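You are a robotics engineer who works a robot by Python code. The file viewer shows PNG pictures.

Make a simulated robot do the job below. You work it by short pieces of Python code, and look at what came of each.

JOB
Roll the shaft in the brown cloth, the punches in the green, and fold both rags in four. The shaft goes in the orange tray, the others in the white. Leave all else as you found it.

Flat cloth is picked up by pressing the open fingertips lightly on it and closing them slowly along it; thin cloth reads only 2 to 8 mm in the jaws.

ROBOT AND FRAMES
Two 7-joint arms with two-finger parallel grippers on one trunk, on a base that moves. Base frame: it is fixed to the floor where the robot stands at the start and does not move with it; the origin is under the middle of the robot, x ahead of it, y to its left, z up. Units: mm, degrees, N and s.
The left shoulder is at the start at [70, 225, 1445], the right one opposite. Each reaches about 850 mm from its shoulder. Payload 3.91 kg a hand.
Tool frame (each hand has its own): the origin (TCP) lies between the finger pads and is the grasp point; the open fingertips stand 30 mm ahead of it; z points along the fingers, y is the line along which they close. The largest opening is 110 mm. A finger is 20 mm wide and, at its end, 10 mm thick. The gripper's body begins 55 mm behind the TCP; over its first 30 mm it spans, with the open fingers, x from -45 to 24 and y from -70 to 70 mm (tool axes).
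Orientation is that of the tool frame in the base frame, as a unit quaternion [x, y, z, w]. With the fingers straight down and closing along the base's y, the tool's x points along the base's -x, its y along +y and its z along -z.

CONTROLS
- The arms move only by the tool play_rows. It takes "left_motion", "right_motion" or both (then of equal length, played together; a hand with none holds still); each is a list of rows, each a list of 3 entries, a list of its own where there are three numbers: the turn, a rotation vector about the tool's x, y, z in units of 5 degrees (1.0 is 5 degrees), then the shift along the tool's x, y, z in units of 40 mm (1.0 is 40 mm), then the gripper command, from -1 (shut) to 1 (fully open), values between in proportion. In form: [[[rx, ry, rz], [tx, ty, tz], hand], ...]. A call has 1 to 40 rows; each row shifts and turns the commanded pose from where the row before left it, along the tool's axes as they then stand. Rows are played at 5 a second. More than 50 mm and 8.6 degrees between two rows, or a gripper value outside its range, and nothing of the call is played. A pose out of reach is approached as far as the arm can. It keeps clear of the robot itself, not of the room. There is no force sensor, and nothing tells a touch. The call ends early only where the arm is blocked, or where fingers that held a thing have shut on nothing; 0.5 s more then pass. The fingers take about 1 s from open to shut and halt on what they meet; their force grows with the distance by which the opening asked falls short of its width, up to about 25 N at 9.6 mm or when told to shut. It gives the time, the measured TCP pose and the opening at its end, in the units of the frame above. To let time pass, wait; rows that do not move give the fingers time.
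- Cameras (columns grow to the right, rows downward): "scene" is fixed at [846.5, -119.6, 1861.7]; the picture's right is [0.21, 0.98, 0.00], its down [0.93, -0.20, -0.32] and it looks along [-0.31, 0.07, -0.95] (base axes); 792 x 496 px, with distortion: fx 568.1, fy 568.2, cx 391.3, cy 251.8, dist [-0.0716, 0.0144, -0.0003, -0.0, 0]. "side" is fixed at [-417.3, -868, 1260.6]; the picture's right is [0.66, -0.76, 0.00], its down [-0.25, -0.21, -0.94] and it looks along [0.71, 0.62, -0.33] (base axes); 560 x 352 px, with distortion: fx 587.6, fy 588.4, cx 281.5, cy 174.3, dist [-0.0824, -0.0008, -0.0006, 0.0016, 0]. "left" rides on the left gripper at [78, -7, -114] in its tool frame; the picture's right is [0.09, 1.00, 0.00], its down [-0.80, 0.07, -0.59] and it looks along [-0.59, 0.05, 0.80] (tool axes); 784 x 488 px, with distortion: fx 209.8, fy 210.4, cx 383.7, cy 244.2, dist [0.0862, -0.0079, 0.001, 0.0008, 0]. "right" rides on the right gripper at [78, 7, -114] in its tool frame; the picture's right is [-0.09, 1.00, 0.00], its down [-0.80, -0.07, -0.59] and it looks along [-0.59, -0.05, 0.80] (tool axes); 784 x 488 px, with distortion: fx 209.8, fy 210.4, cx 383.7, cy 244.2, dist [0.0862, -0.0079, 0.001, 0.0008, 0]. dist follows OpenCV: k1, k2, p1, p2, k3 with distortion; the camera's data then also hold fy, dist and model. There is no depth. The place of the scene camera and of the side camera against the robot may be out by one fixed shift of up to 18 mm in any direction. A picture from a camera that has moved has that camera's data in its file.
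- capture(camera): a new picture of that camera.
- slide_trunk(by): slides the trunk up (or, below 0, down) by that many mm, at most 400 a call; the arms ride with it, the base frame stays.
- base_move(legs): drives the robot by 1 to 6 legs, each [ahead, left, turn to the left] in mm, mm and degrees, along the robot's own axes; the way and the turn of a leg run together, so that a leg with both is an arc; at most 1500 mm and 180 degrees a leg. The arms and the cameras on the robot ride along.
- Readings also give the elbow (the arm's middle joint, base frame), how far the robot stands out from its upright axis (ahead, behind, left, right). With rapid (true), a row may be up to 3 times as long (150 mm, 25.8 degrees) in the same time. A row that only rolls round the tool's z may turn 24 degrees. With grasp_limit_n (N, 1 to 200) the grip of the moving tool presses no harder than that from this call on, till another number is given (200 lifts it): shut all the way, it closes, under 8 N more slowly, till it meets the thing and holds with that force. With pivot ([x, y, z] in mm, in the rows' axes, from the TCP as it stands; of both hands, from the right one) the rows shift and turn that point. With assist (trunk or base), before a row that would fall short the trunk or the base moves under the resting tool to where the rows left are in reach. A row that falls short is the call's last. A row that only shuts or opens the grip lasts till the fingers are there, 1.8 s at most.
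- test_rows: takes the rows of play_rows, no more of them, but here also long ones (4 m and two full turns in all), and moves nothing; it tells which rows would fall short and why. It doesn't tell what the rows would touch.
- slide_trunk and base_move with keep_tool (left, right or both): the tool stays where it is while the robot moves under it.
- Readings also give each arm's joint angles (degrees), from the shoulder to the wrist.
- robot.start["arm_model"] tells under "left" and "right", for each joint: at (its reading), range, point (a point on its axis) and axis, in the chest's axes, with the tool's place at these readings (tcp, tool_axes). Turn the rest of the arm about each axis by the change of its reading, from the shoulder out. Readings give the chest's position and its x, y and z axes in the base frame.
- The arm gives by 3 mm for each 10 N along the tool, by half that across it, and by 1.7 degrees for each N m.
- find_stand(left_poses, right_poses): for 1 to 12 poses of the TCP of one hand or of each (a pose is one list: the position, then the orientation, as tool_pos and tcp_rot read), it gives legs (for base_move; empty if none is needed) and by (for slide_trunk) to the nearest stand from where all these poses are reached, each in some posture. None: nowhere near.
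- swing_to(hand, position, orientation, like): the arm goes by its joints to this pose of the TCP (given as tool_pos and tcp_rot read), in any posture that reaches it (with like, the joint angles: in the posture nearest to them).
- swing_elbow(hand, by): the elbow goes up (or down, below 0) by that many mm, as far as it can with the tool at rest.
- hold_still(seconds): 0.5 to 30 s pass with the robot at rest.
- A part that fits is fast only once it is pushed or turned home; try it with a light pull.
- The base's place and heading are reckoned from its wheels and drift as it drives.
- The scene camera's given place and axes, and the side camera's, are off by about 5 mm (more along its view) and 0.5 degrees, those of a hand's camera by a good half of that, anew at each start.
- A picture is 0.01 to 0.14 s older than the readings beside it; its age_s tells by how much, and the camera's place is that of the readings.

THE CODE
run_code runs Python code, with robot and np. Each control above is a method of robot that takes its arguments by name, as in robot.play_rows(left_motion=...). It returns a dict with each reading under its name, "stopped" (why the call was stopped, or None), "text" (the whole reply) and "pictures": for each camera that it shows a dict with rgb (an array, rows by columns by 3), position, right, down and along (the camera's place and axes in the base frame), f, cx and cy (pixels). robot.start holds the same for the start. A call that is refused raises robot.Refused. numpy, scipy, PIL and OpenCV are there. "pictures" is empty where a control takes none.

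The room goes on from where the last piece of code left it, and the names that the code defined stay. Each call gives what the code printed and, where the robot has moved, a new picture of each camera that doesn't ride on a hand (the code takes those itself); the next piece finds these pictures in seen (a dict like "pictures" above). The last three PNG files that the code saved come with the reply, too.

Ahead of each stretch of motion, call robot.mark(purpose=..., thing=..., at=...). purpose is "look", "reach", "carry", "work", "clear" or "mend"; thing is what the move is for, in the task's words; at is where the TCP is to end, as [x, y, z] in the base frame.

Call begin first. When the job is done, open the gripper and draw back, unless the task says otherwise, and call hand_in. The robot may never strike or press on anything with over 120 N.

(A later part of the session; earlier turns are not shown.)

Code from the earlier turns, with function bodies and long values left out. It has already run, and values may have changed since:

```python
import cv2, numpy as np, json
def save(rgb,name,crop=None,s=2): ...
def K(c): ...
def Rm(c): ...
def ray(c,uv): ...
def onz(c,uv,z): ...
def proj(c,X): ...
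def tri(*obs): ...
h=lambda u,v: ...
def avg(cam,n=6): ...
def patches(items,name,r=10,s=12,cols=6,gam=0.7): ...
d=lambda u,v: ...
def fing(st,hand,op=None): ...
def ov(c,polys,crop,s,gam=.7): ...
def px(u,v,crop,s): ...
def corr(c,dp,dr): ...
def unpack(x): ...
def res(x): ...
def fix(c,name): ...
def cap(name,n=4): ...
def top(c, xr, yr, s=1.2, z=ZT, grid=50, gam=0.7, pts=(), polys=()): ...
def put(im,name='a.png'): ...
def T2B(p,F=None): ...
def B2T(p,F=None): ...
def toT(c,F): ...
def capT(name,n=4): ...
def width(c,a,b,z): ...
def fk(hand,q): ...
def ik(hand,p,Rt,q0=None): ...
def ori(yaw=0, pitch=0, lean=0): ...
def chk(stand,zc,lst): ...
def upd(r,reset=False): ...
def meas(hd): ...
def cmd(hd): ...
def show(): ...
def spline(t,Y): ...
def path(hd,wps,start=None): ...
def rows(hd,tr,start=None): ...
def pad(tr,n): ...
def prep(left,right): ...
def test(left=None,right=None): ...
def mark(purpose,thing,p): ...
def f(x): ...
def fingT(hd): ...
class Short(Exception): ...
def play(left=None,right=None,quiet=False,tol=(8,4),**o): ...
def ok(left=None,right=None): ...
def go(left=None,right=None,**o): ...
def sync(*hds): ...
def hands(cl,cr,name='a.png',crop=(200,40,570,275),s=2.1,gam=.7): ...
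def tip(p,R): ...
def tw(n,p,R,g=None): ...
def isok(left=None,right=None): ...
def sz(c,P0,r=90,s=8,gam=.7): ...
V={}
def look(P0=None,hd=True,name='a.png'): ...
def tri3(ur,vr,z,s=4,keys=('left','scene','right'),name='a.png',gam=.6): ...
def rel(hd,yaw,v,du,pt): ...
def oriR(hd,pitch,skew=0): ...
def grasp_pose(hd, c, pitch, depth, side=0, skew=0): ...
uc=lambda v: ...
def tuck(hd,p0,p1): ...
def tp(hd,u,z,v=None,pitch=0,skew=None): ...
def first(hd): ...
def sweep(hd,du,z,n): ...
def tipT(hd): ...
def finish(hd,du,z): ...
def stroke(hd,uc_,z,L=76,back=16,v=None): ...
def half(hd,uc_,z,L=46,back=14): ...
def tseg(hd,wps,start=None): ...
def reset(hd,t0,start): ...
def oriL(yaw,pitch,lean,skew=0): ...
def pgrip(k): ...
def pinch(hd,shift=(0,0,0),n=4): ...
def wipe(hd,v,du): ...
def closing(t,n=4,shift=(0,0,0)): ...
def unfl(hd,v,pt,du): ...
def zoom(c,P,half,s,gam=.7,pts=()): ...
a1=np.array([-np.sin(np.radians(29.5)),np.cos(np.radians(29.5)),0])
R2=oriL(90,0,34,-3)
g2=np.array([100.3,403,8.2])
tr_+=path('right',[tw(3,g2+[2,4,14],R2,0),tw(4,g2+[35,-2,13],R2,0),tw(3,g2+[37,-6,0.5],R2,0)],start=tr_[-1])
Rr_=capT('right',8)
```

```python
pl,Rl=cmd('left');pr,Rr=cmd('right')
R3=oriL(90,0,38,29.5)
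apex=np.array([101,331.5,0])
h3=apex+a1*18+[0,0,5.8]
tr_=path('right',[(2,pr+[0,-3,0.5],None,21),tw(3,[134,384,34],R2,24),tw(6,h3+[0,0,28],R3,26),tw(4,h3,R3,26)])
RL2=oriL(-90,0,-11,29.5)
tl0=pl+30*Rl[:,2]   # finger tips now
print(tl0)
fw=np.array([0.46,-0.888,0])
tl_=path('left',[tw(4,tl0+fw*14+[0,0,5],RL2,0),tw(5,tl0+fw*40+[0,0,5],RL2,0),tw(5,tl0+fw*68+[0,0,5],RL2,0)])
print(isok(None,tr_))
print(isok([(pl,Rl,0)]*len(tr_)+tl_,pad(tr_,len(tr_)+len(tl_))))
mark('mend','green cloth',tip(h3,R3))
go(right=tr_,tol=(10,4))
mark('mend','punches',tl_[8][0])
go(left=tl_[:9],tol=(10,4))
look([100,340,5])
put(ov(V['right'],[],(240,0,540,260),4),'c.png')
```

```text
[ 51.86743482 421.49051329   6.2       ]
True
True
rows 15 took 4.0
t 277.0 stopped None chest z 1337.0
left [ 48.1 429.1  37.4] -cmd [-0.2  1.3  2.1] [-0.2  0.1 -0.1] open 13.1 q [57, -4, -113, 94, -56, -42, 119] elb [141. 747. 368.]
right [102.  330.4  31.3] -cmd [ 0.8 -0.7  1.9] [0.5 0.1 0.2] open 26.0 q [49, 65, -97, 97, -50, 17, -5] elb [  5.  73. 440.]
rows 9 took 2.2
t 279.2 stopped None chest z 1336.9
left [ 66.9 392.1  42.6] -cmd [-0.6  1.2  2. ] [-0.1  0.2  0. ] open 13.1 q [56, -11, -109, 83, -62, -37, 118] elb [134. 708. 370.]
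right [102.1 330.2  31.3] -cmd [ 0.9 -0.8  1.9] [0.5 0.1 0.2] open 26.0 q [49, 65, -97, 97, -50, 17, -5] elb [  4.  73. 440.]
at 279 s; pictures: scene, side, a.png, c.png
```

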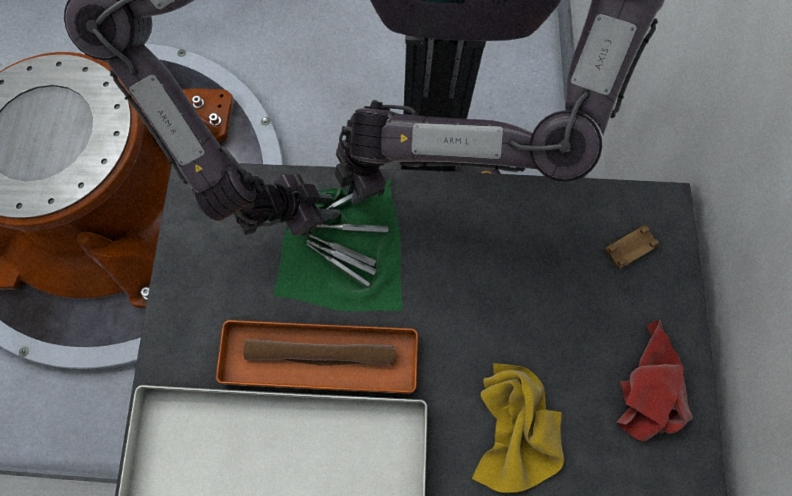

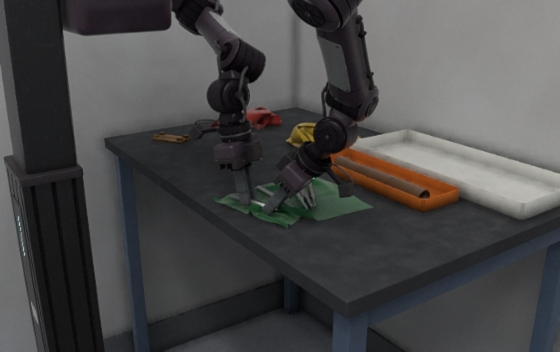

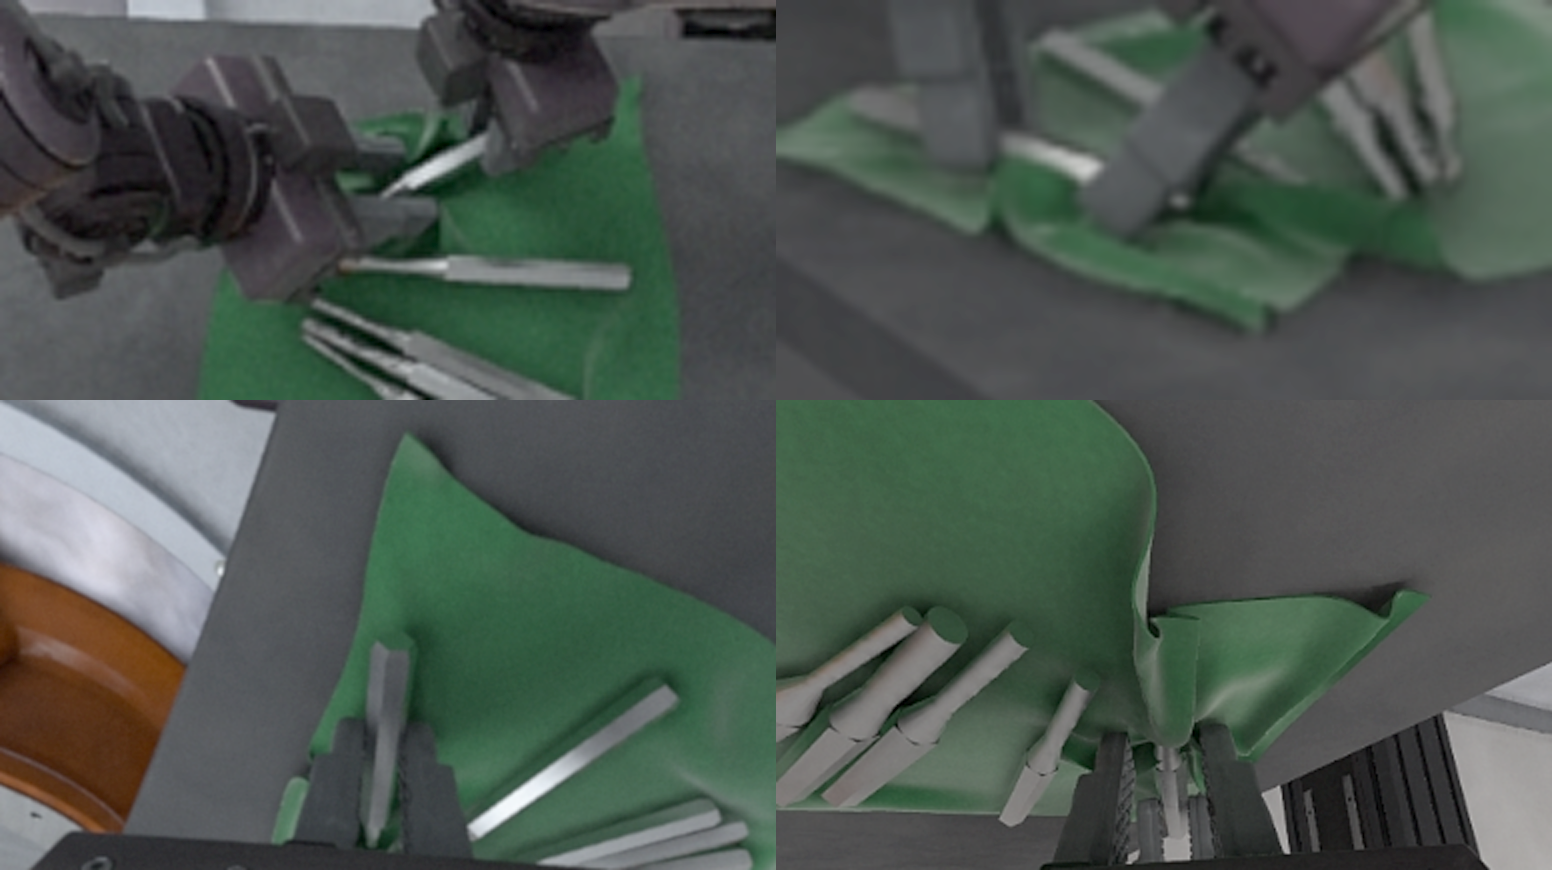

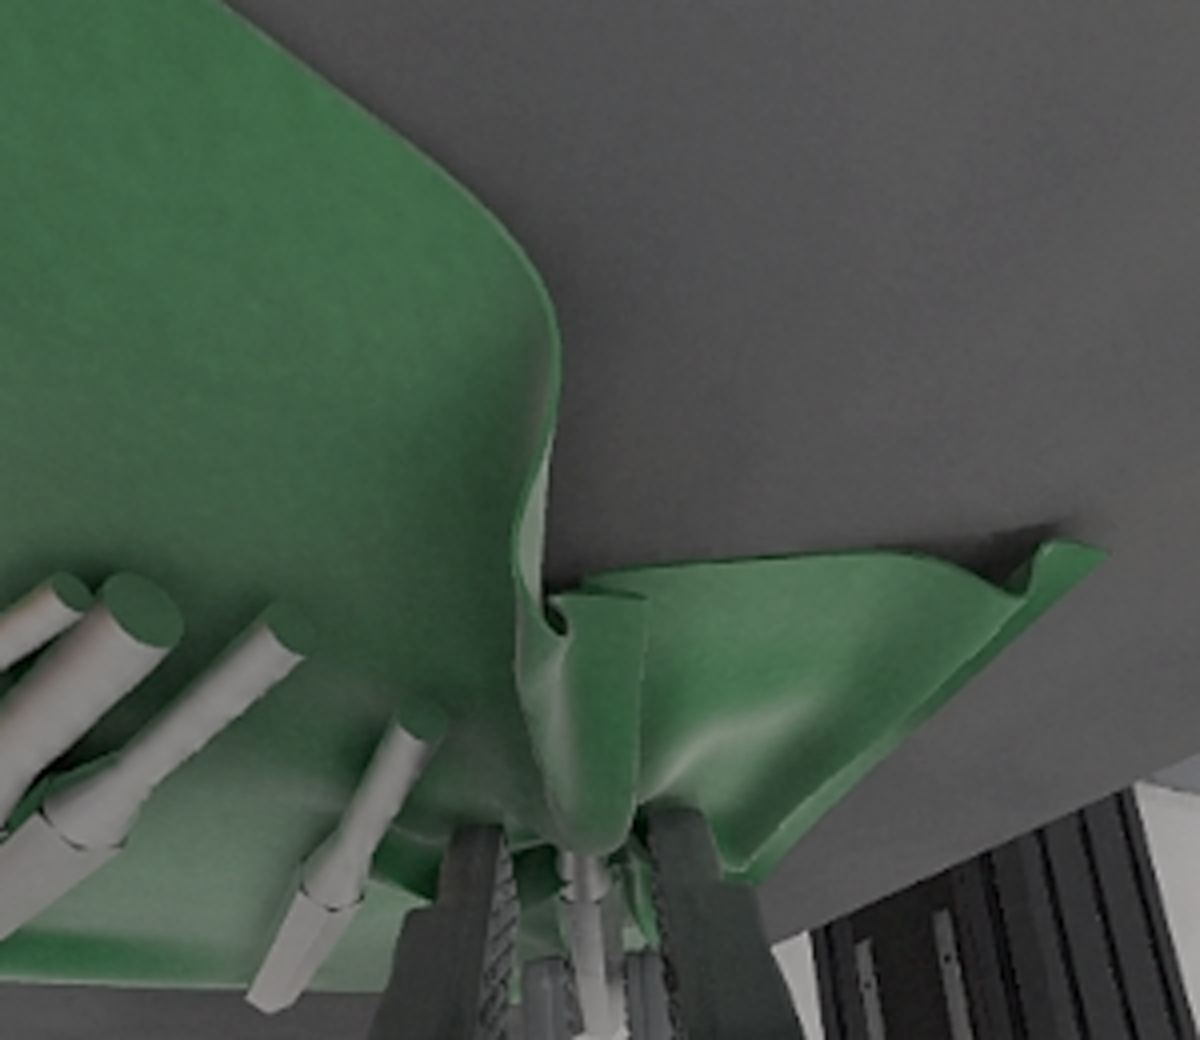

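```python
tl_=path('left',[tw(5,tl0+fw*66+[0,0,6],RL2,0)])
mark('mend','punches',tl_[-1][0])
go(left=tl_,tol=(10,4))
look([100,340,5])
ptip=tl0+fw*66+[0,0,6]-a1*111
print(ptip)
put(zoom(V['right'],[125,285,10],(70,70),7,pts=[ptip,ptip+a1*20]),'c.png')
```

```text
rows 5 took 1.7
t 280.9 stopped None chest z 1338.1
left [ 78.3 370.9  43.2] -cmd [-1.1  3.   1.6] [ 0.3  0.5 -0.1] open 13.1 q [57, -15, -109, 76, -62, -34, 116] elb [130. 688. 376.]
right [103.9 328.2  31.4] -cmd [ 2.7 -2.8  2. ] [ 0.1 -0.2  0.1] open 26.0 q [49, 65, -97, 97, -50, 17, -5] elb [  4.  73. 441.]
[136.88644999 266.27303104  12.2       ]
at 282 s; pictures: scene, side, a.png, c.png
```

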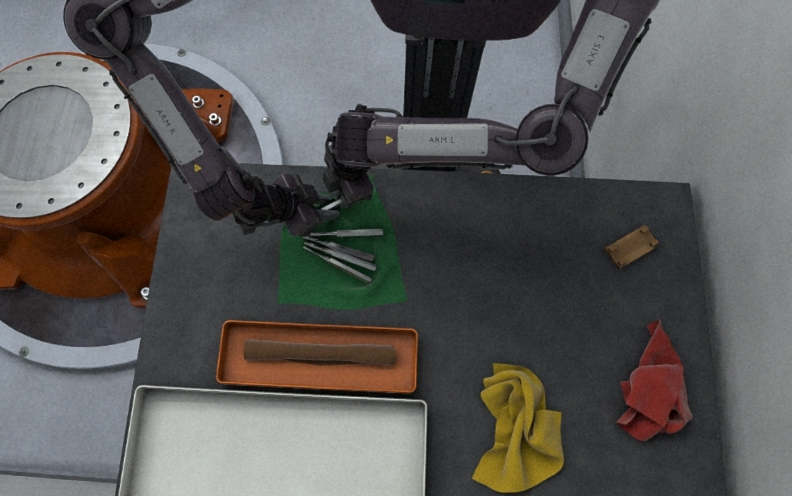

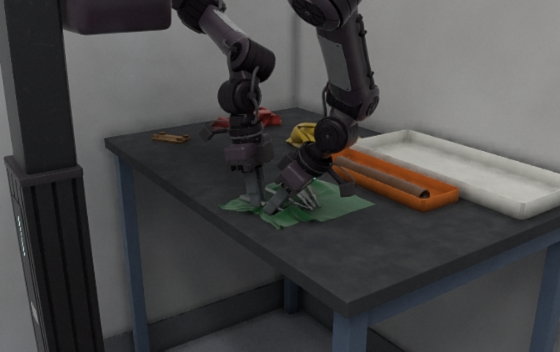

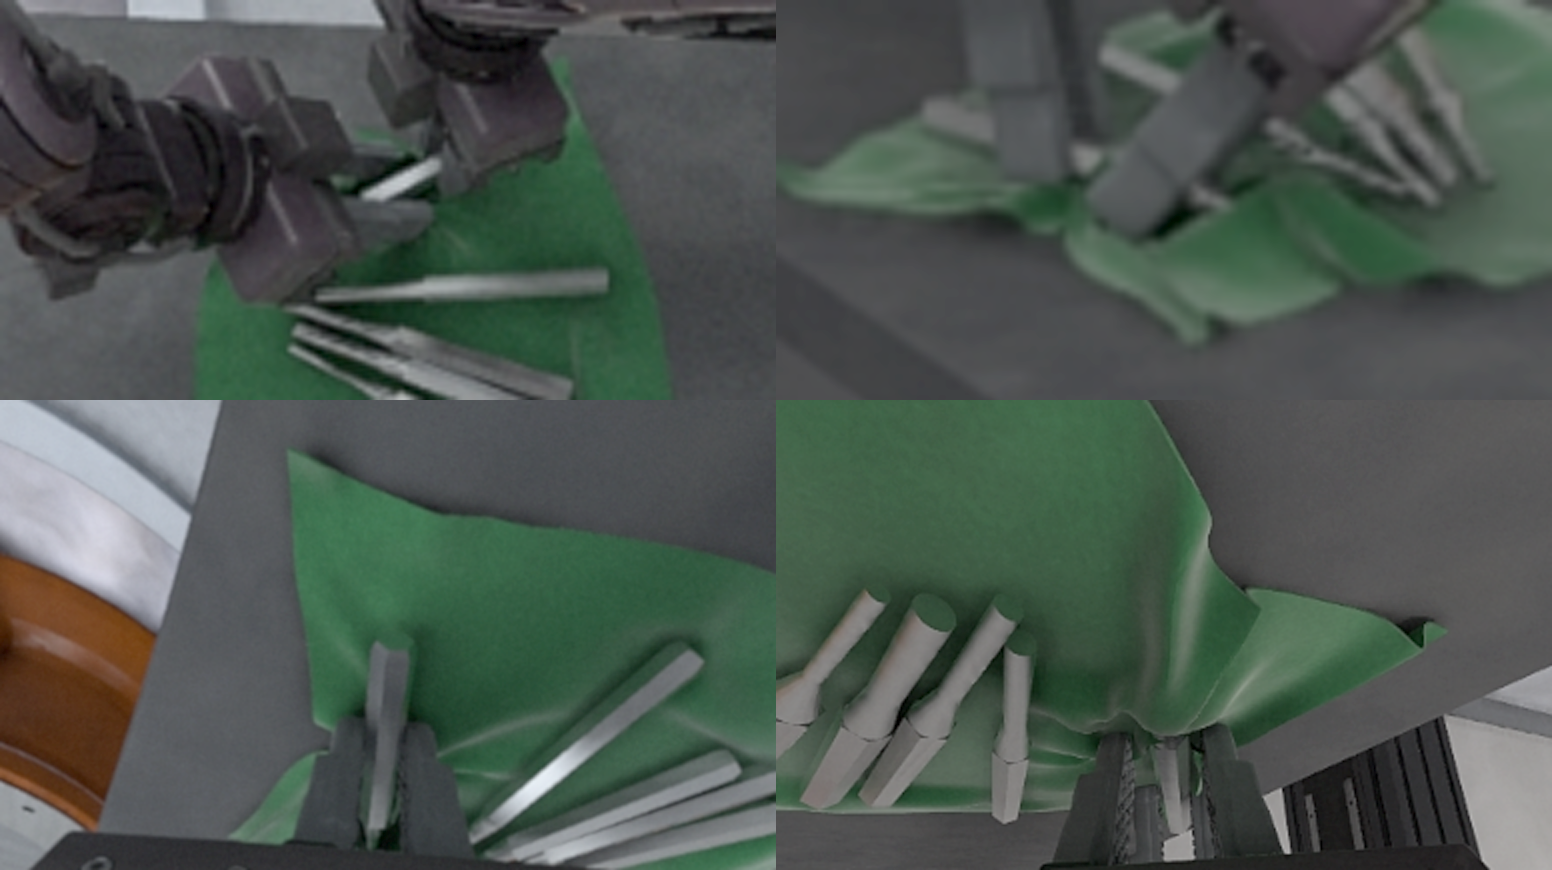

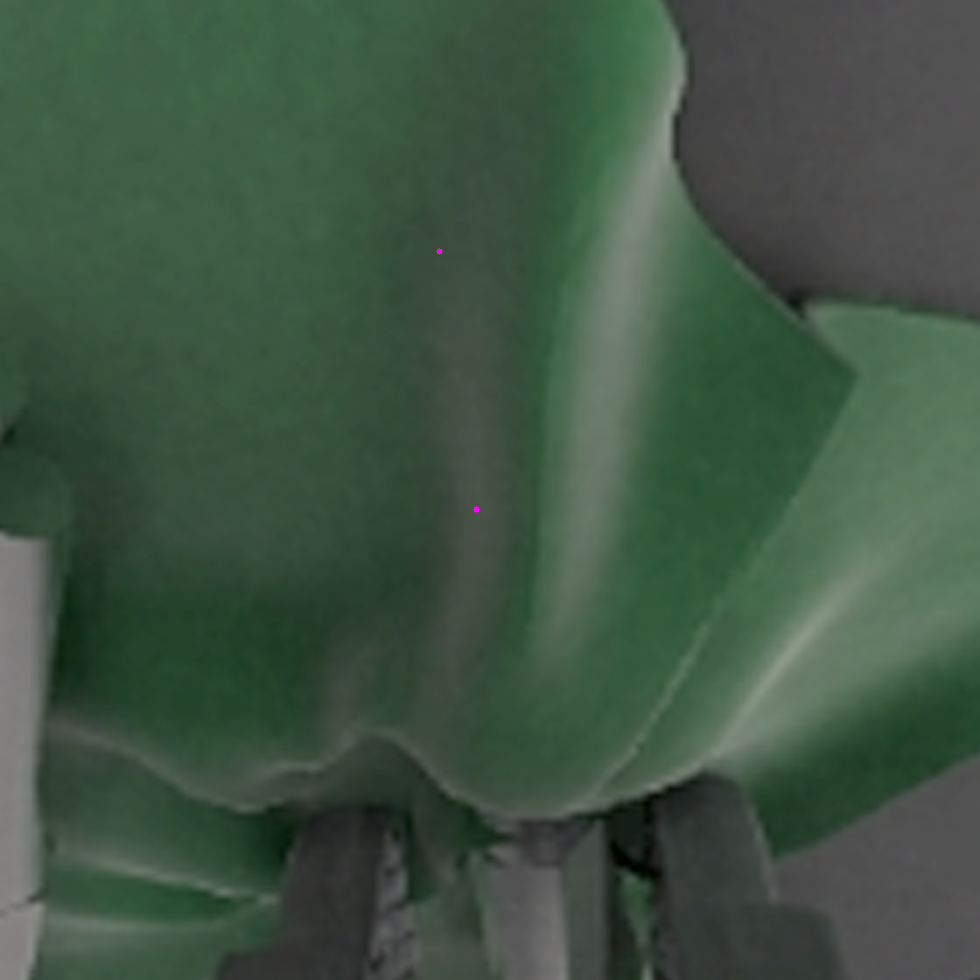

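```python
S=capT('side',6);C=capT('scene',6)
put(zoom(S,[110,320,9],(60,36),12,pts=[ptip,ptip+a1*20,ptip+a1*60]),'a.png')
put(np.hstack([top(C,(0,330),(220,520),2.6,z=4,grid=20),top(V['right'],(0,330),(220,520),2.6,z=4,grid=20)]),'b.png')
put(ov(V['left'],[],(290,120,490,280),6),'c.png')
```

```text
at 282 s; pictures: a.png, b.png, c.png
```

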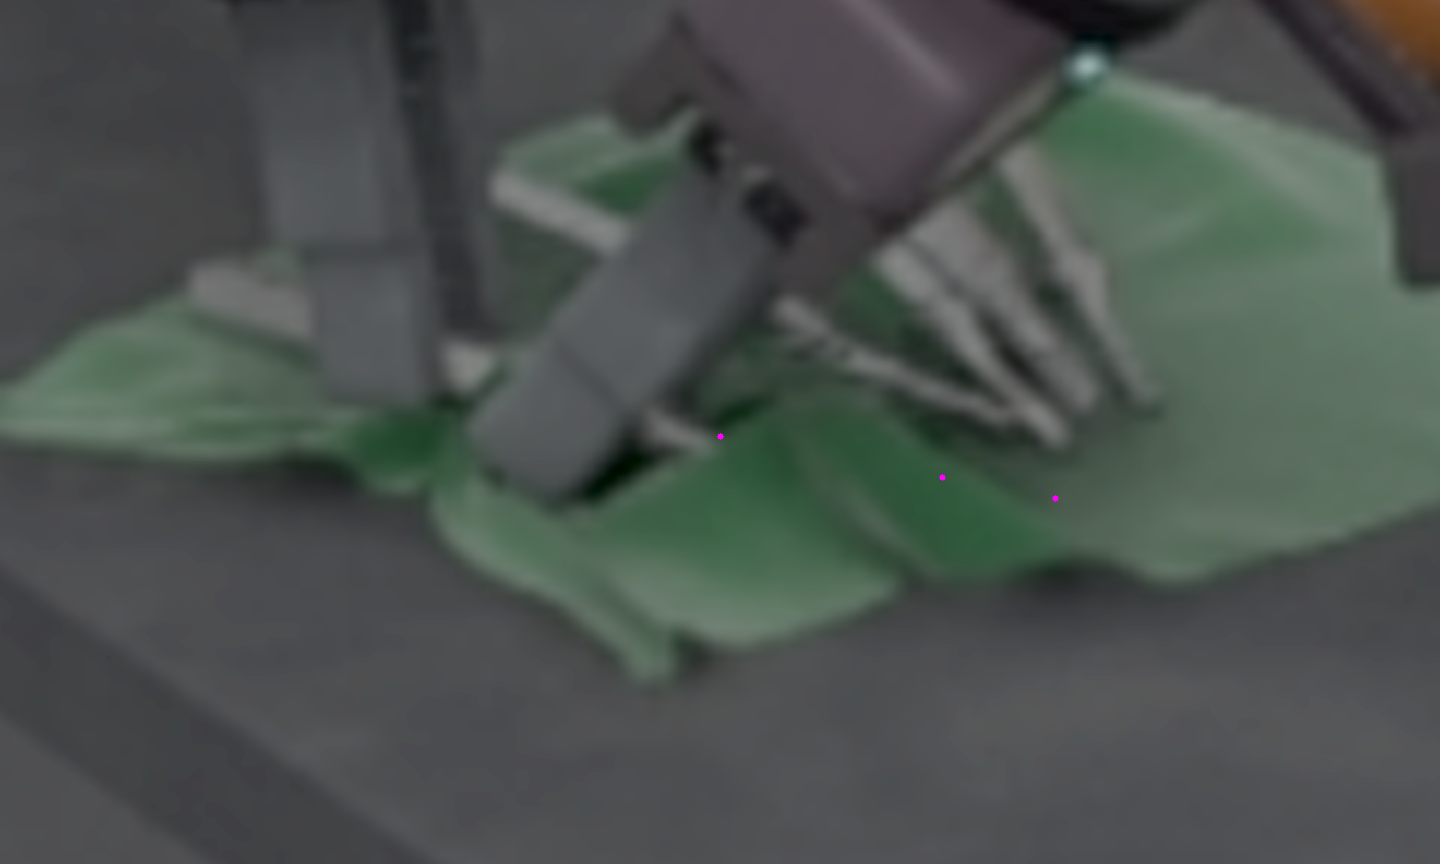

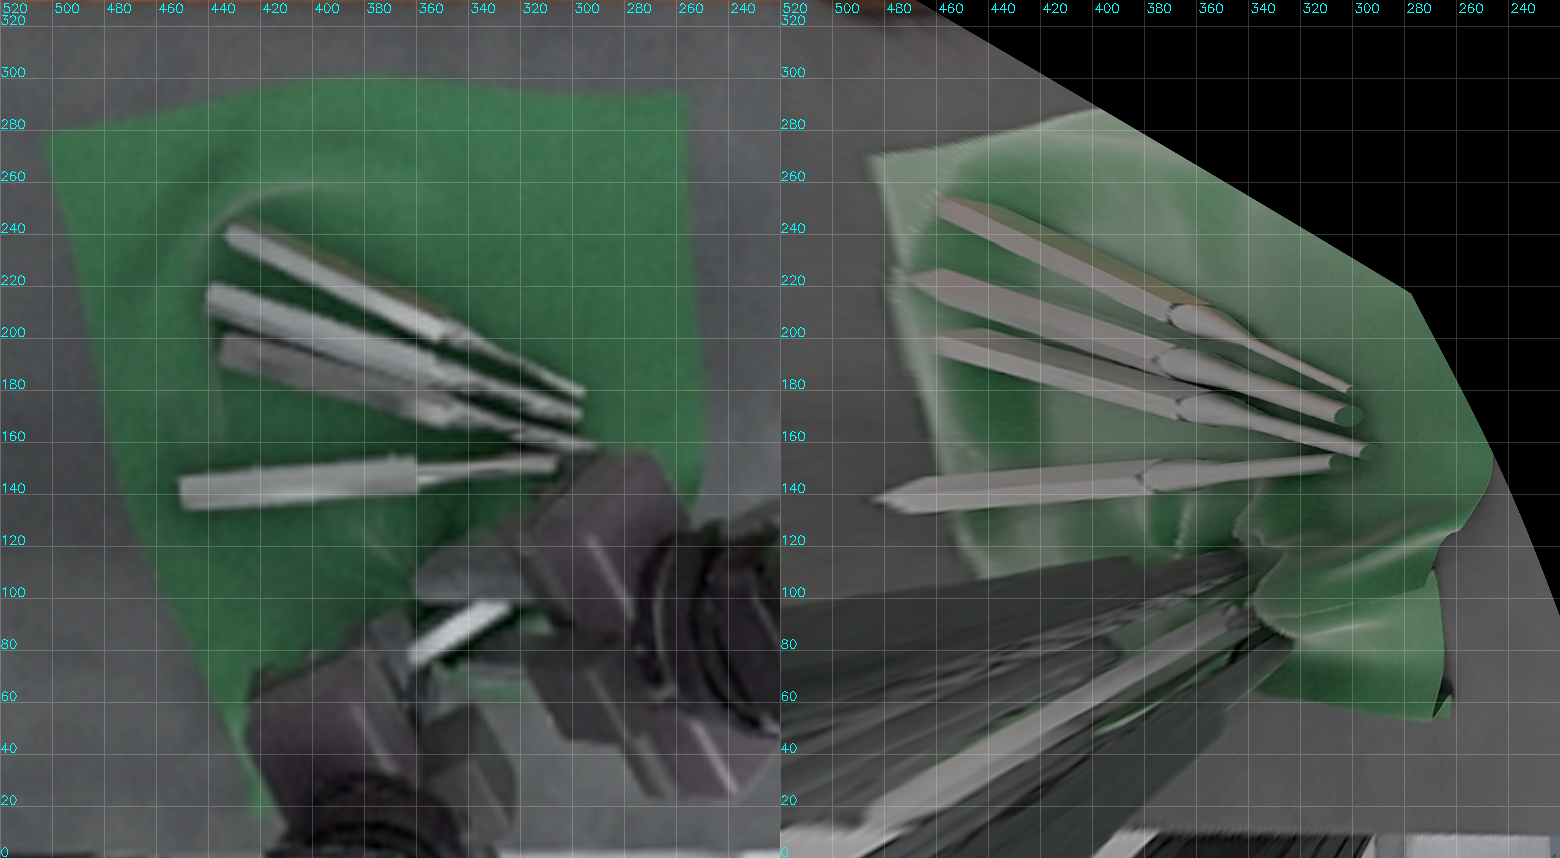

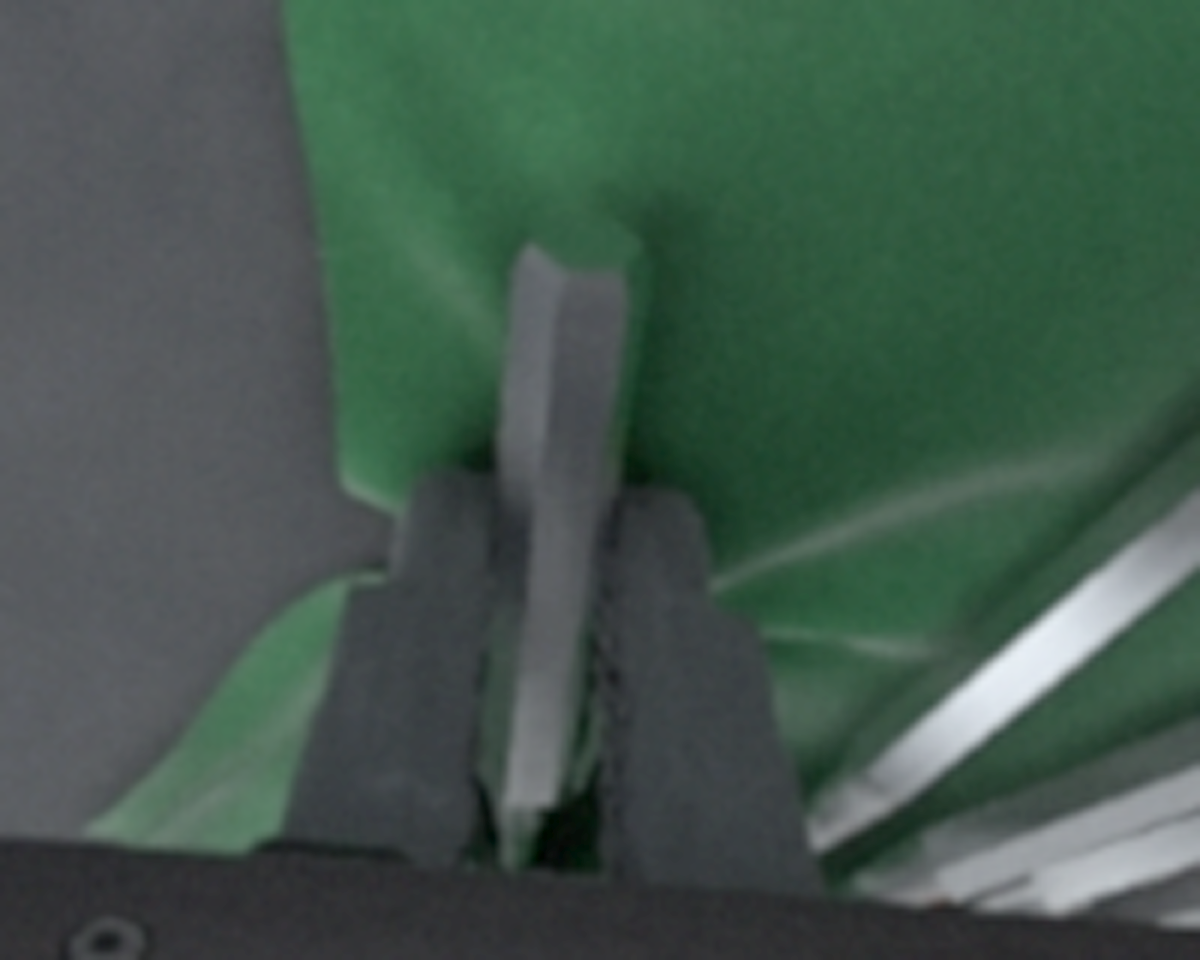

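```python
pl,Rl=cmd('left');tl1=pl+30*Rl[:,2]
RL3=oriL(-90,0,-8,27)
tl_=path('left',[tw(2,tl1-fw*7+[0,0,4],RL2,0),tw(4,tl1-fw*4+[0,0,24],RL3,0),tw(4,tl1+fw*13+[0,0,38],RL3,0)])
mark('mend','punches',tl_[-1][0])
go(left=tl_,tol=(10,4))
look([100,340,15])
put(ov(V['right'],[],(240,0,540,260),4),'c.png')
```

```text
left hand would fall short: row 8, 9 (row 8: the arm would meet the robot's body; short by 5.0 mm and 0.0 degrees; the last pose is in reach with the trunk moved by -400.0 mm; with assist the robot looks for a place from which the rows are in reach)
Traceback (most recent call last):
  File "code91", line 5, in <module>
    go(left=tl_,tol=(10,4))
    ~~^^^^^^^^^^^^^^^^^^^^^
  File "code16", line 7, in go
    ok(left,right);return play(left,right,**o)
    ~~^^^^^^^^^^^^
  File "code16", line 5, in ok
    if 'every row is in reach' not in t: print(t);raise Short()
                                                  ^^^^^^^^^^^^^
Short
at 282 s; pictures: scene, side
```

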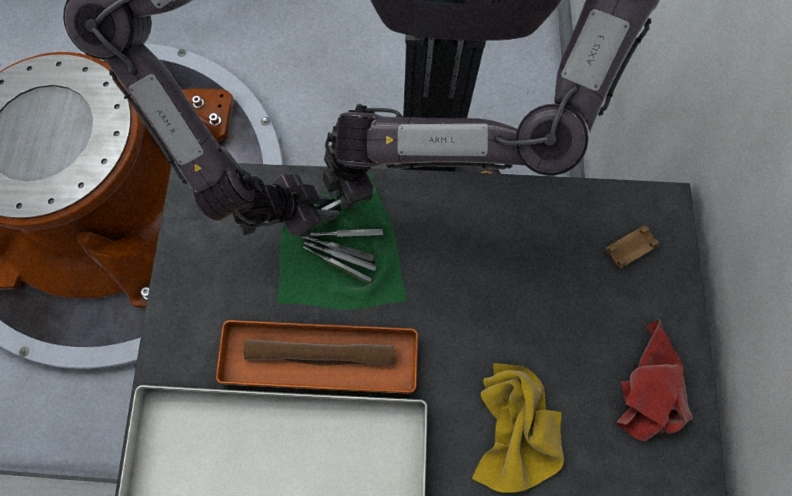

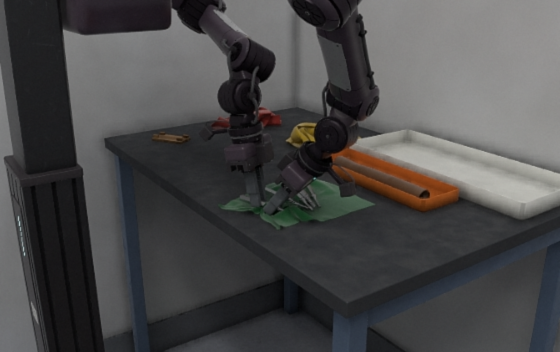

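```python
best=None
for ln,f in ((-9,10),(-10,8),(-11,8),(-11,4),(-12,0)):
    RL3=oriL(-90,0,ln,27)
    t=path('left',[tw(2,tl1-fw*7+[0,0,4],RL2,0),tw(4,tl1-fw*5+[0,0,22],RL3,0),tw(4,tl1+fw*f+[0,0,36],RL3,0)])
    if isok(t,None): best=t;print(ln,f);break
tl_=best
mark('mend','punches',tl_[-1][0])
go(left=tl_,tol=(10,4))
look([100,340,15])
put(ov(V['right'],[],(240,0,540,260),4),'c.png')
```

```text
-9 10
rows 10 took 3.9
t 284.8 stopped None chest z 1338.0
left [ 84.4 362.6  79.2] -cmd [-0.3  4.5  1.4] [ 0.5  0.2 -0. ] open 13.1 q [55, -16, -99, 75, -73, -37, 114] elb [124. 682. 372.]
right [103.8 327.1  31.8] -cmd [ 2.6 -4.   2.4] [-0.  -0.3 -0. ] open 25.8 q [49, 65, -97, 97, -50, 17, -5] elb [  3.  73. 442.]
at 285 s; pictures: scene, side, a.png, c.png
```

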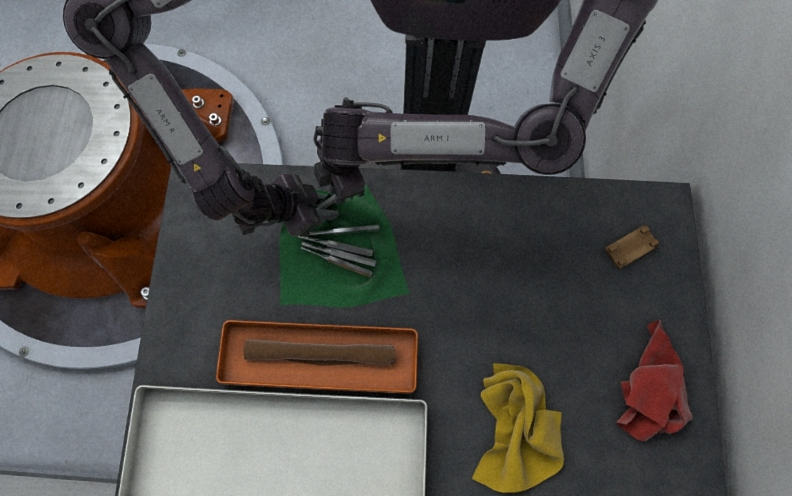

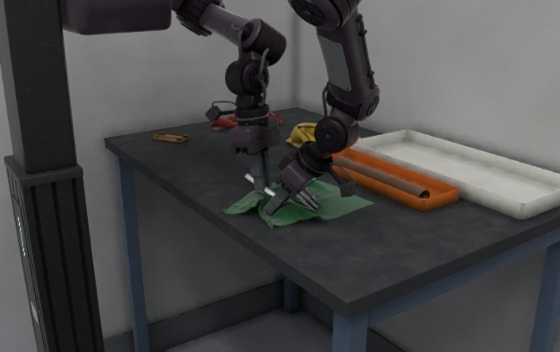

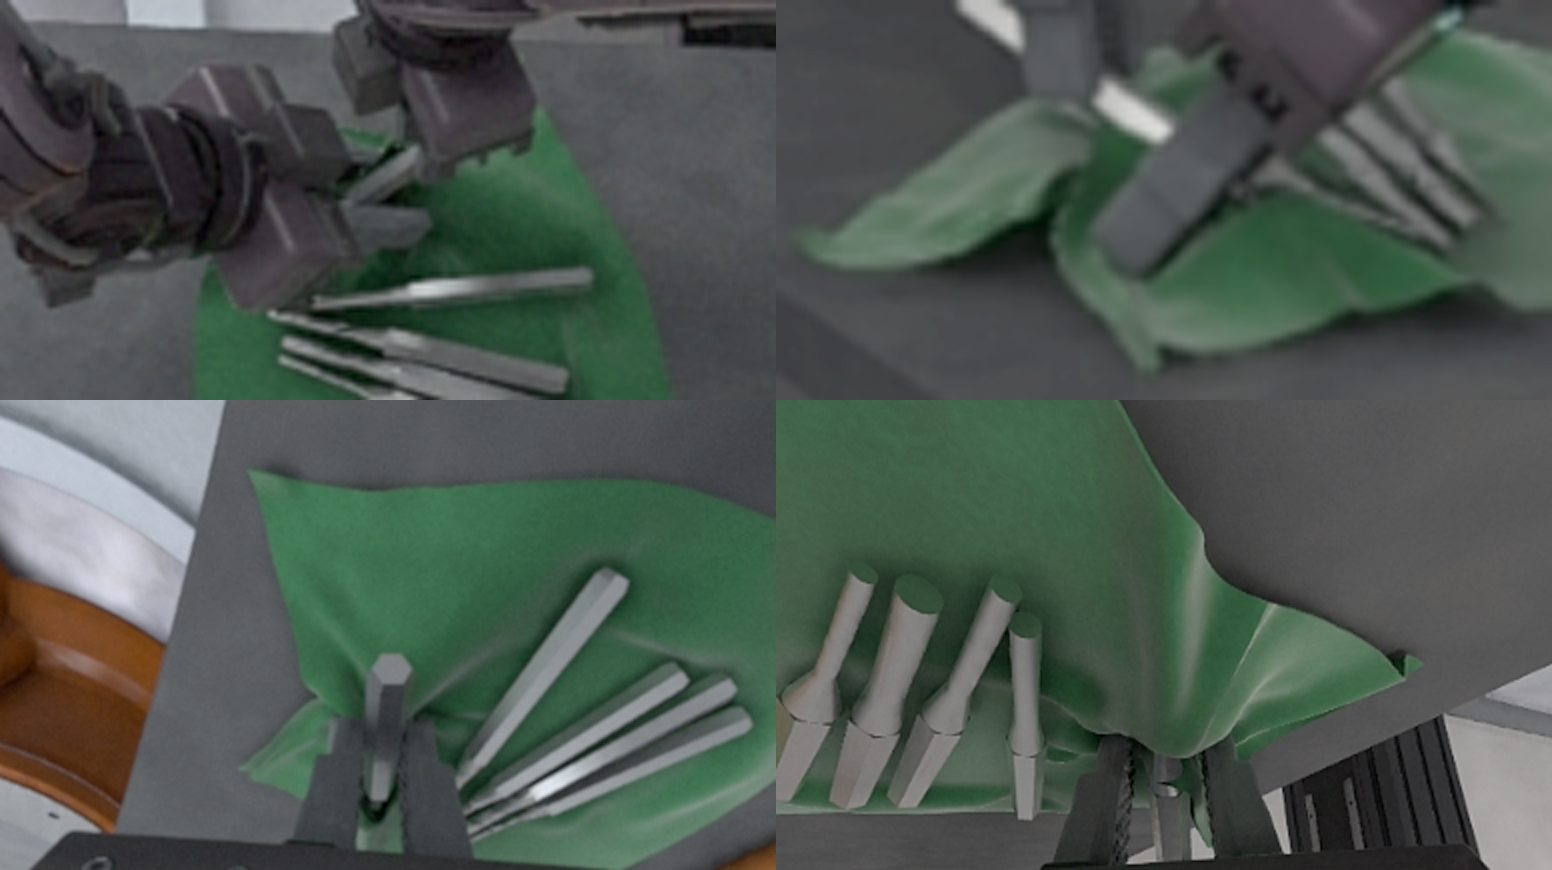

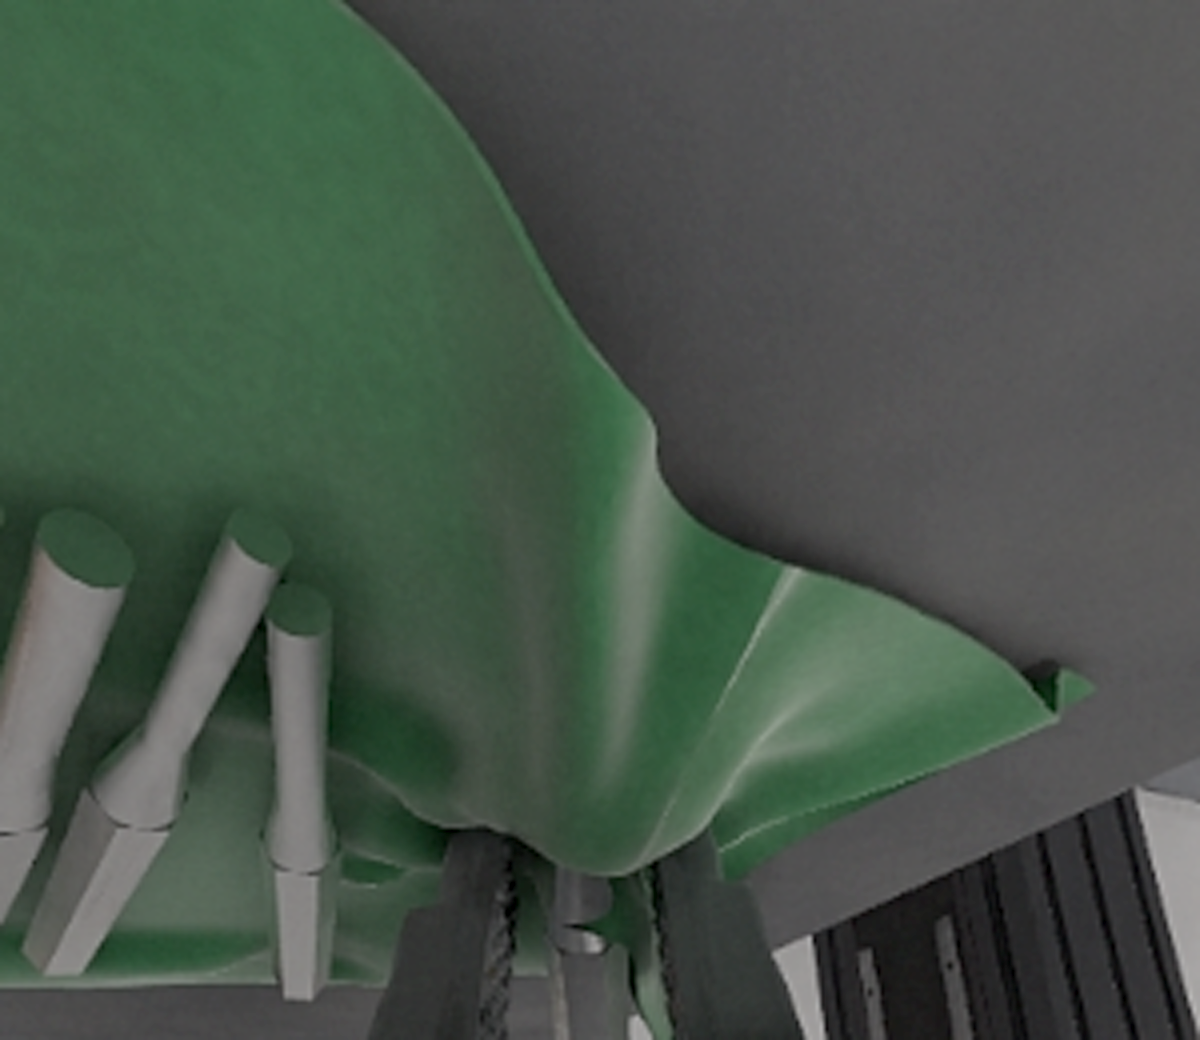

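```python
S=capT('side',6);C=capT('scene',6)
L=V['left'];Rr_=V['right']
def pz(c,P,half,s): 
    q=np.array(proj(c,np.array(P,float))).ravel()[:2]; return int(q[0]-half[0]),int(q[1]-half[1])
im=zoom(S,[100,335,25],(60,40),12); print(pz(S,[100,335,25],(60,40),12)); put(im,'a.png')
put(ov(L,[],(320,140,450,280),7),'b.png')
put(ov(Rr_,[],(320,140,450,280),7),'c.png')
```

```text
(215, 161)
at 285 s; pictures: a.png, b.png, c.png
```

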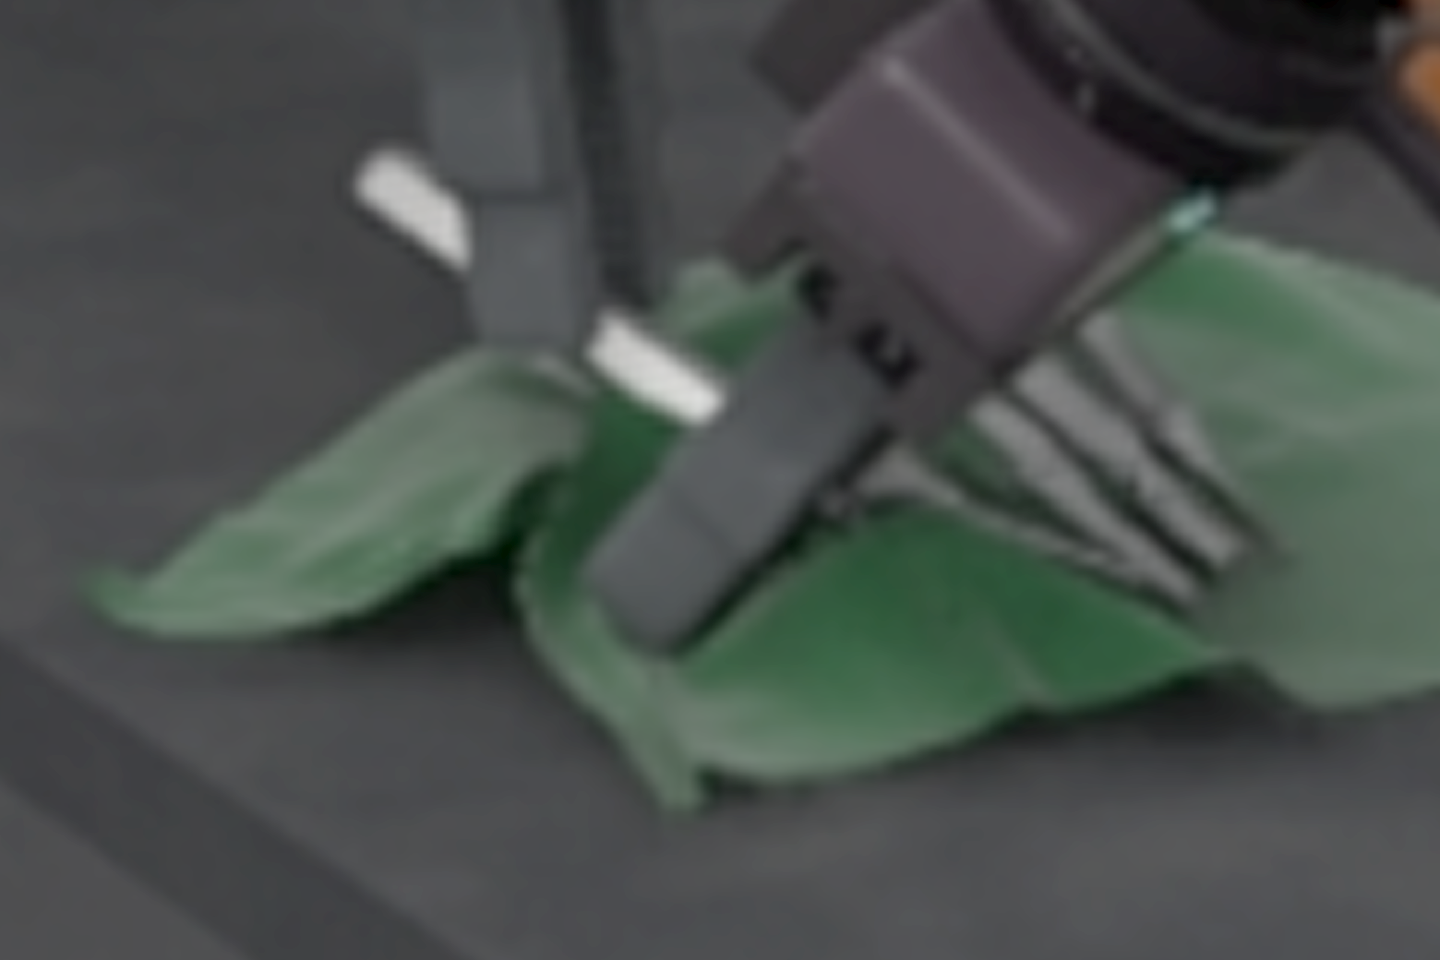

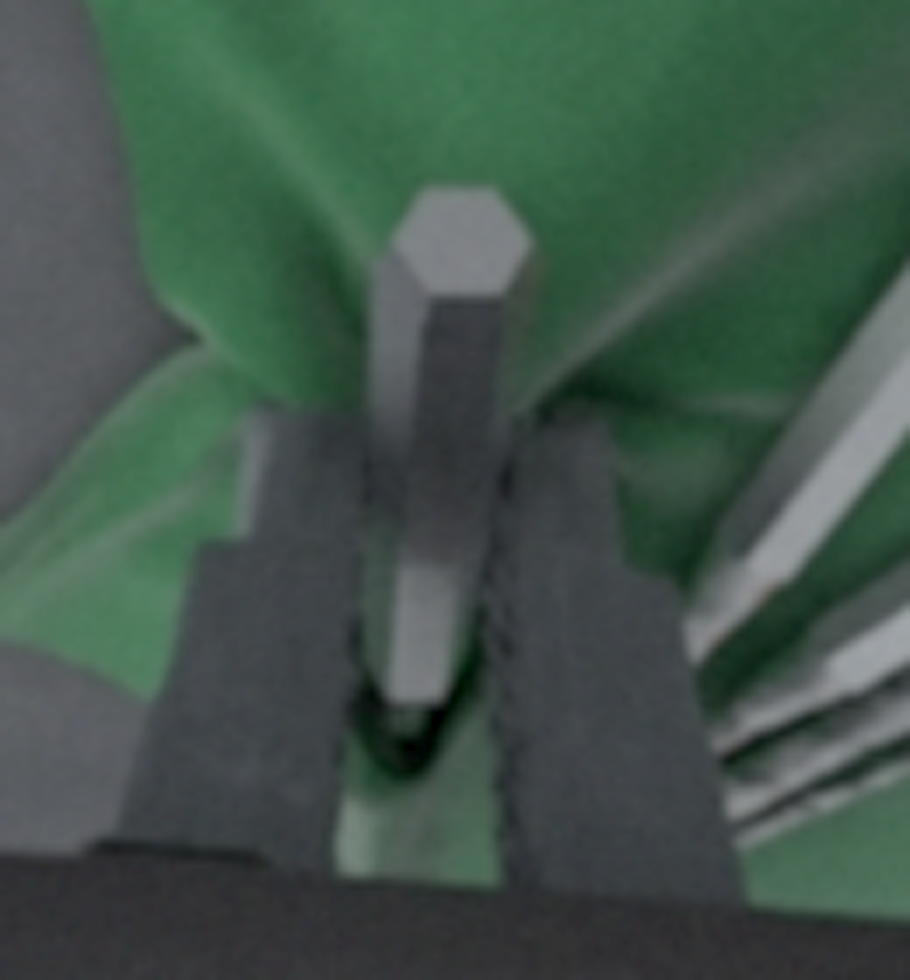

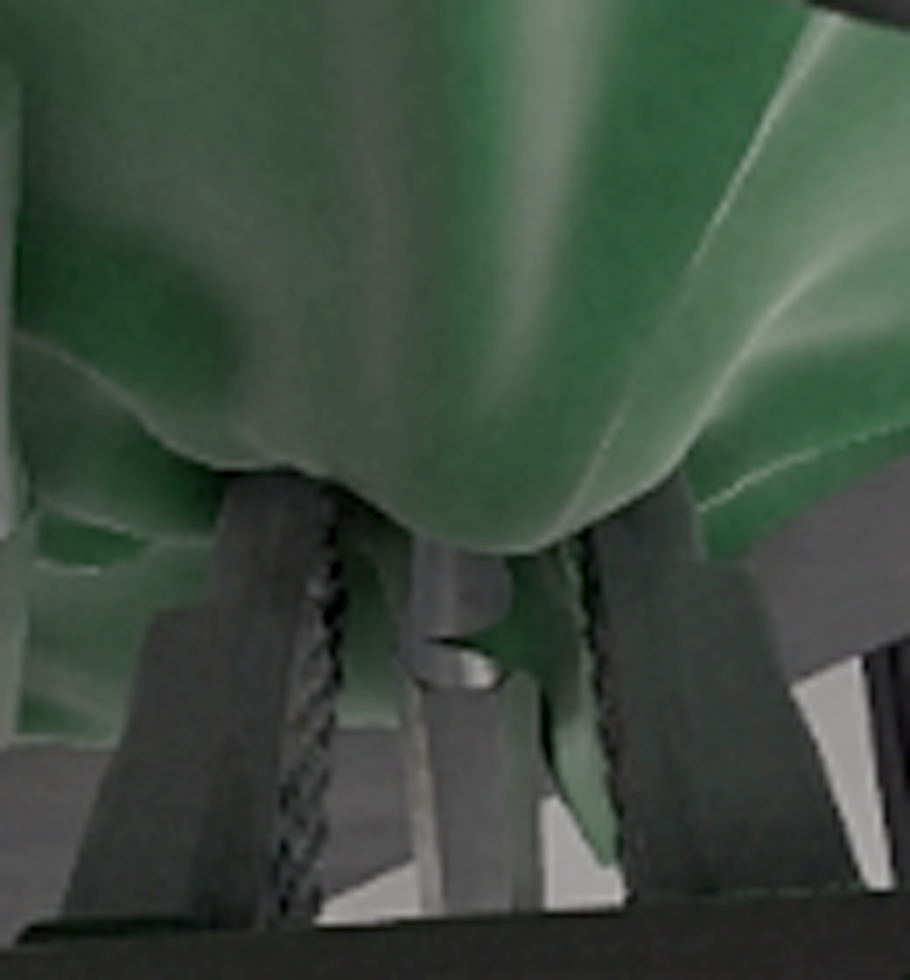

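```python
pr,Rr=cmd('right')
f2=np.array([np.sin(np.radians(27)),-np.cos(np.radians(27)),0]);G=np.array([86,357,0.])
R3=oriL(90,0,38,27)
tr_=path('right',[(2,pr+[0,0,8]+f2*5,None,26),tw(3,G+f2*40+[0,0,27],R3,27),tw(2,G+f2*65+[0,0,22],R3,27),tw(3,G+f2*67+[0,0,5.8],R3,27)])
mark('mend','green cloth',tr_[-1][0])
go(right=tr_,tol=(10,4))
look([100,340,15])
put(ov(V['right'],[],(240,0,540,260),4),'c.png')
```

```text
rows 10 took 2.7
t 287.5 stopped None chest z 1338.1
left [ 84.2 359.1  79.9] -cmd [-0.5  0.9  2.1] [-0.2  0.1 -0.1] open 13.1 q [55, -16, -99, 76, -72, -37, 113] elb [124. 683. 372.]
right [125.5 280.1  31.3] -cmd [ 0.7 -0.7  1.9] [ 0. -0.  0.] open 26.0 q [50, 66, -96, 90, -53, 23, -9] elb [  1.  69. 448.]
at 288 s; pictures: scene, side, a.png, c.png
```

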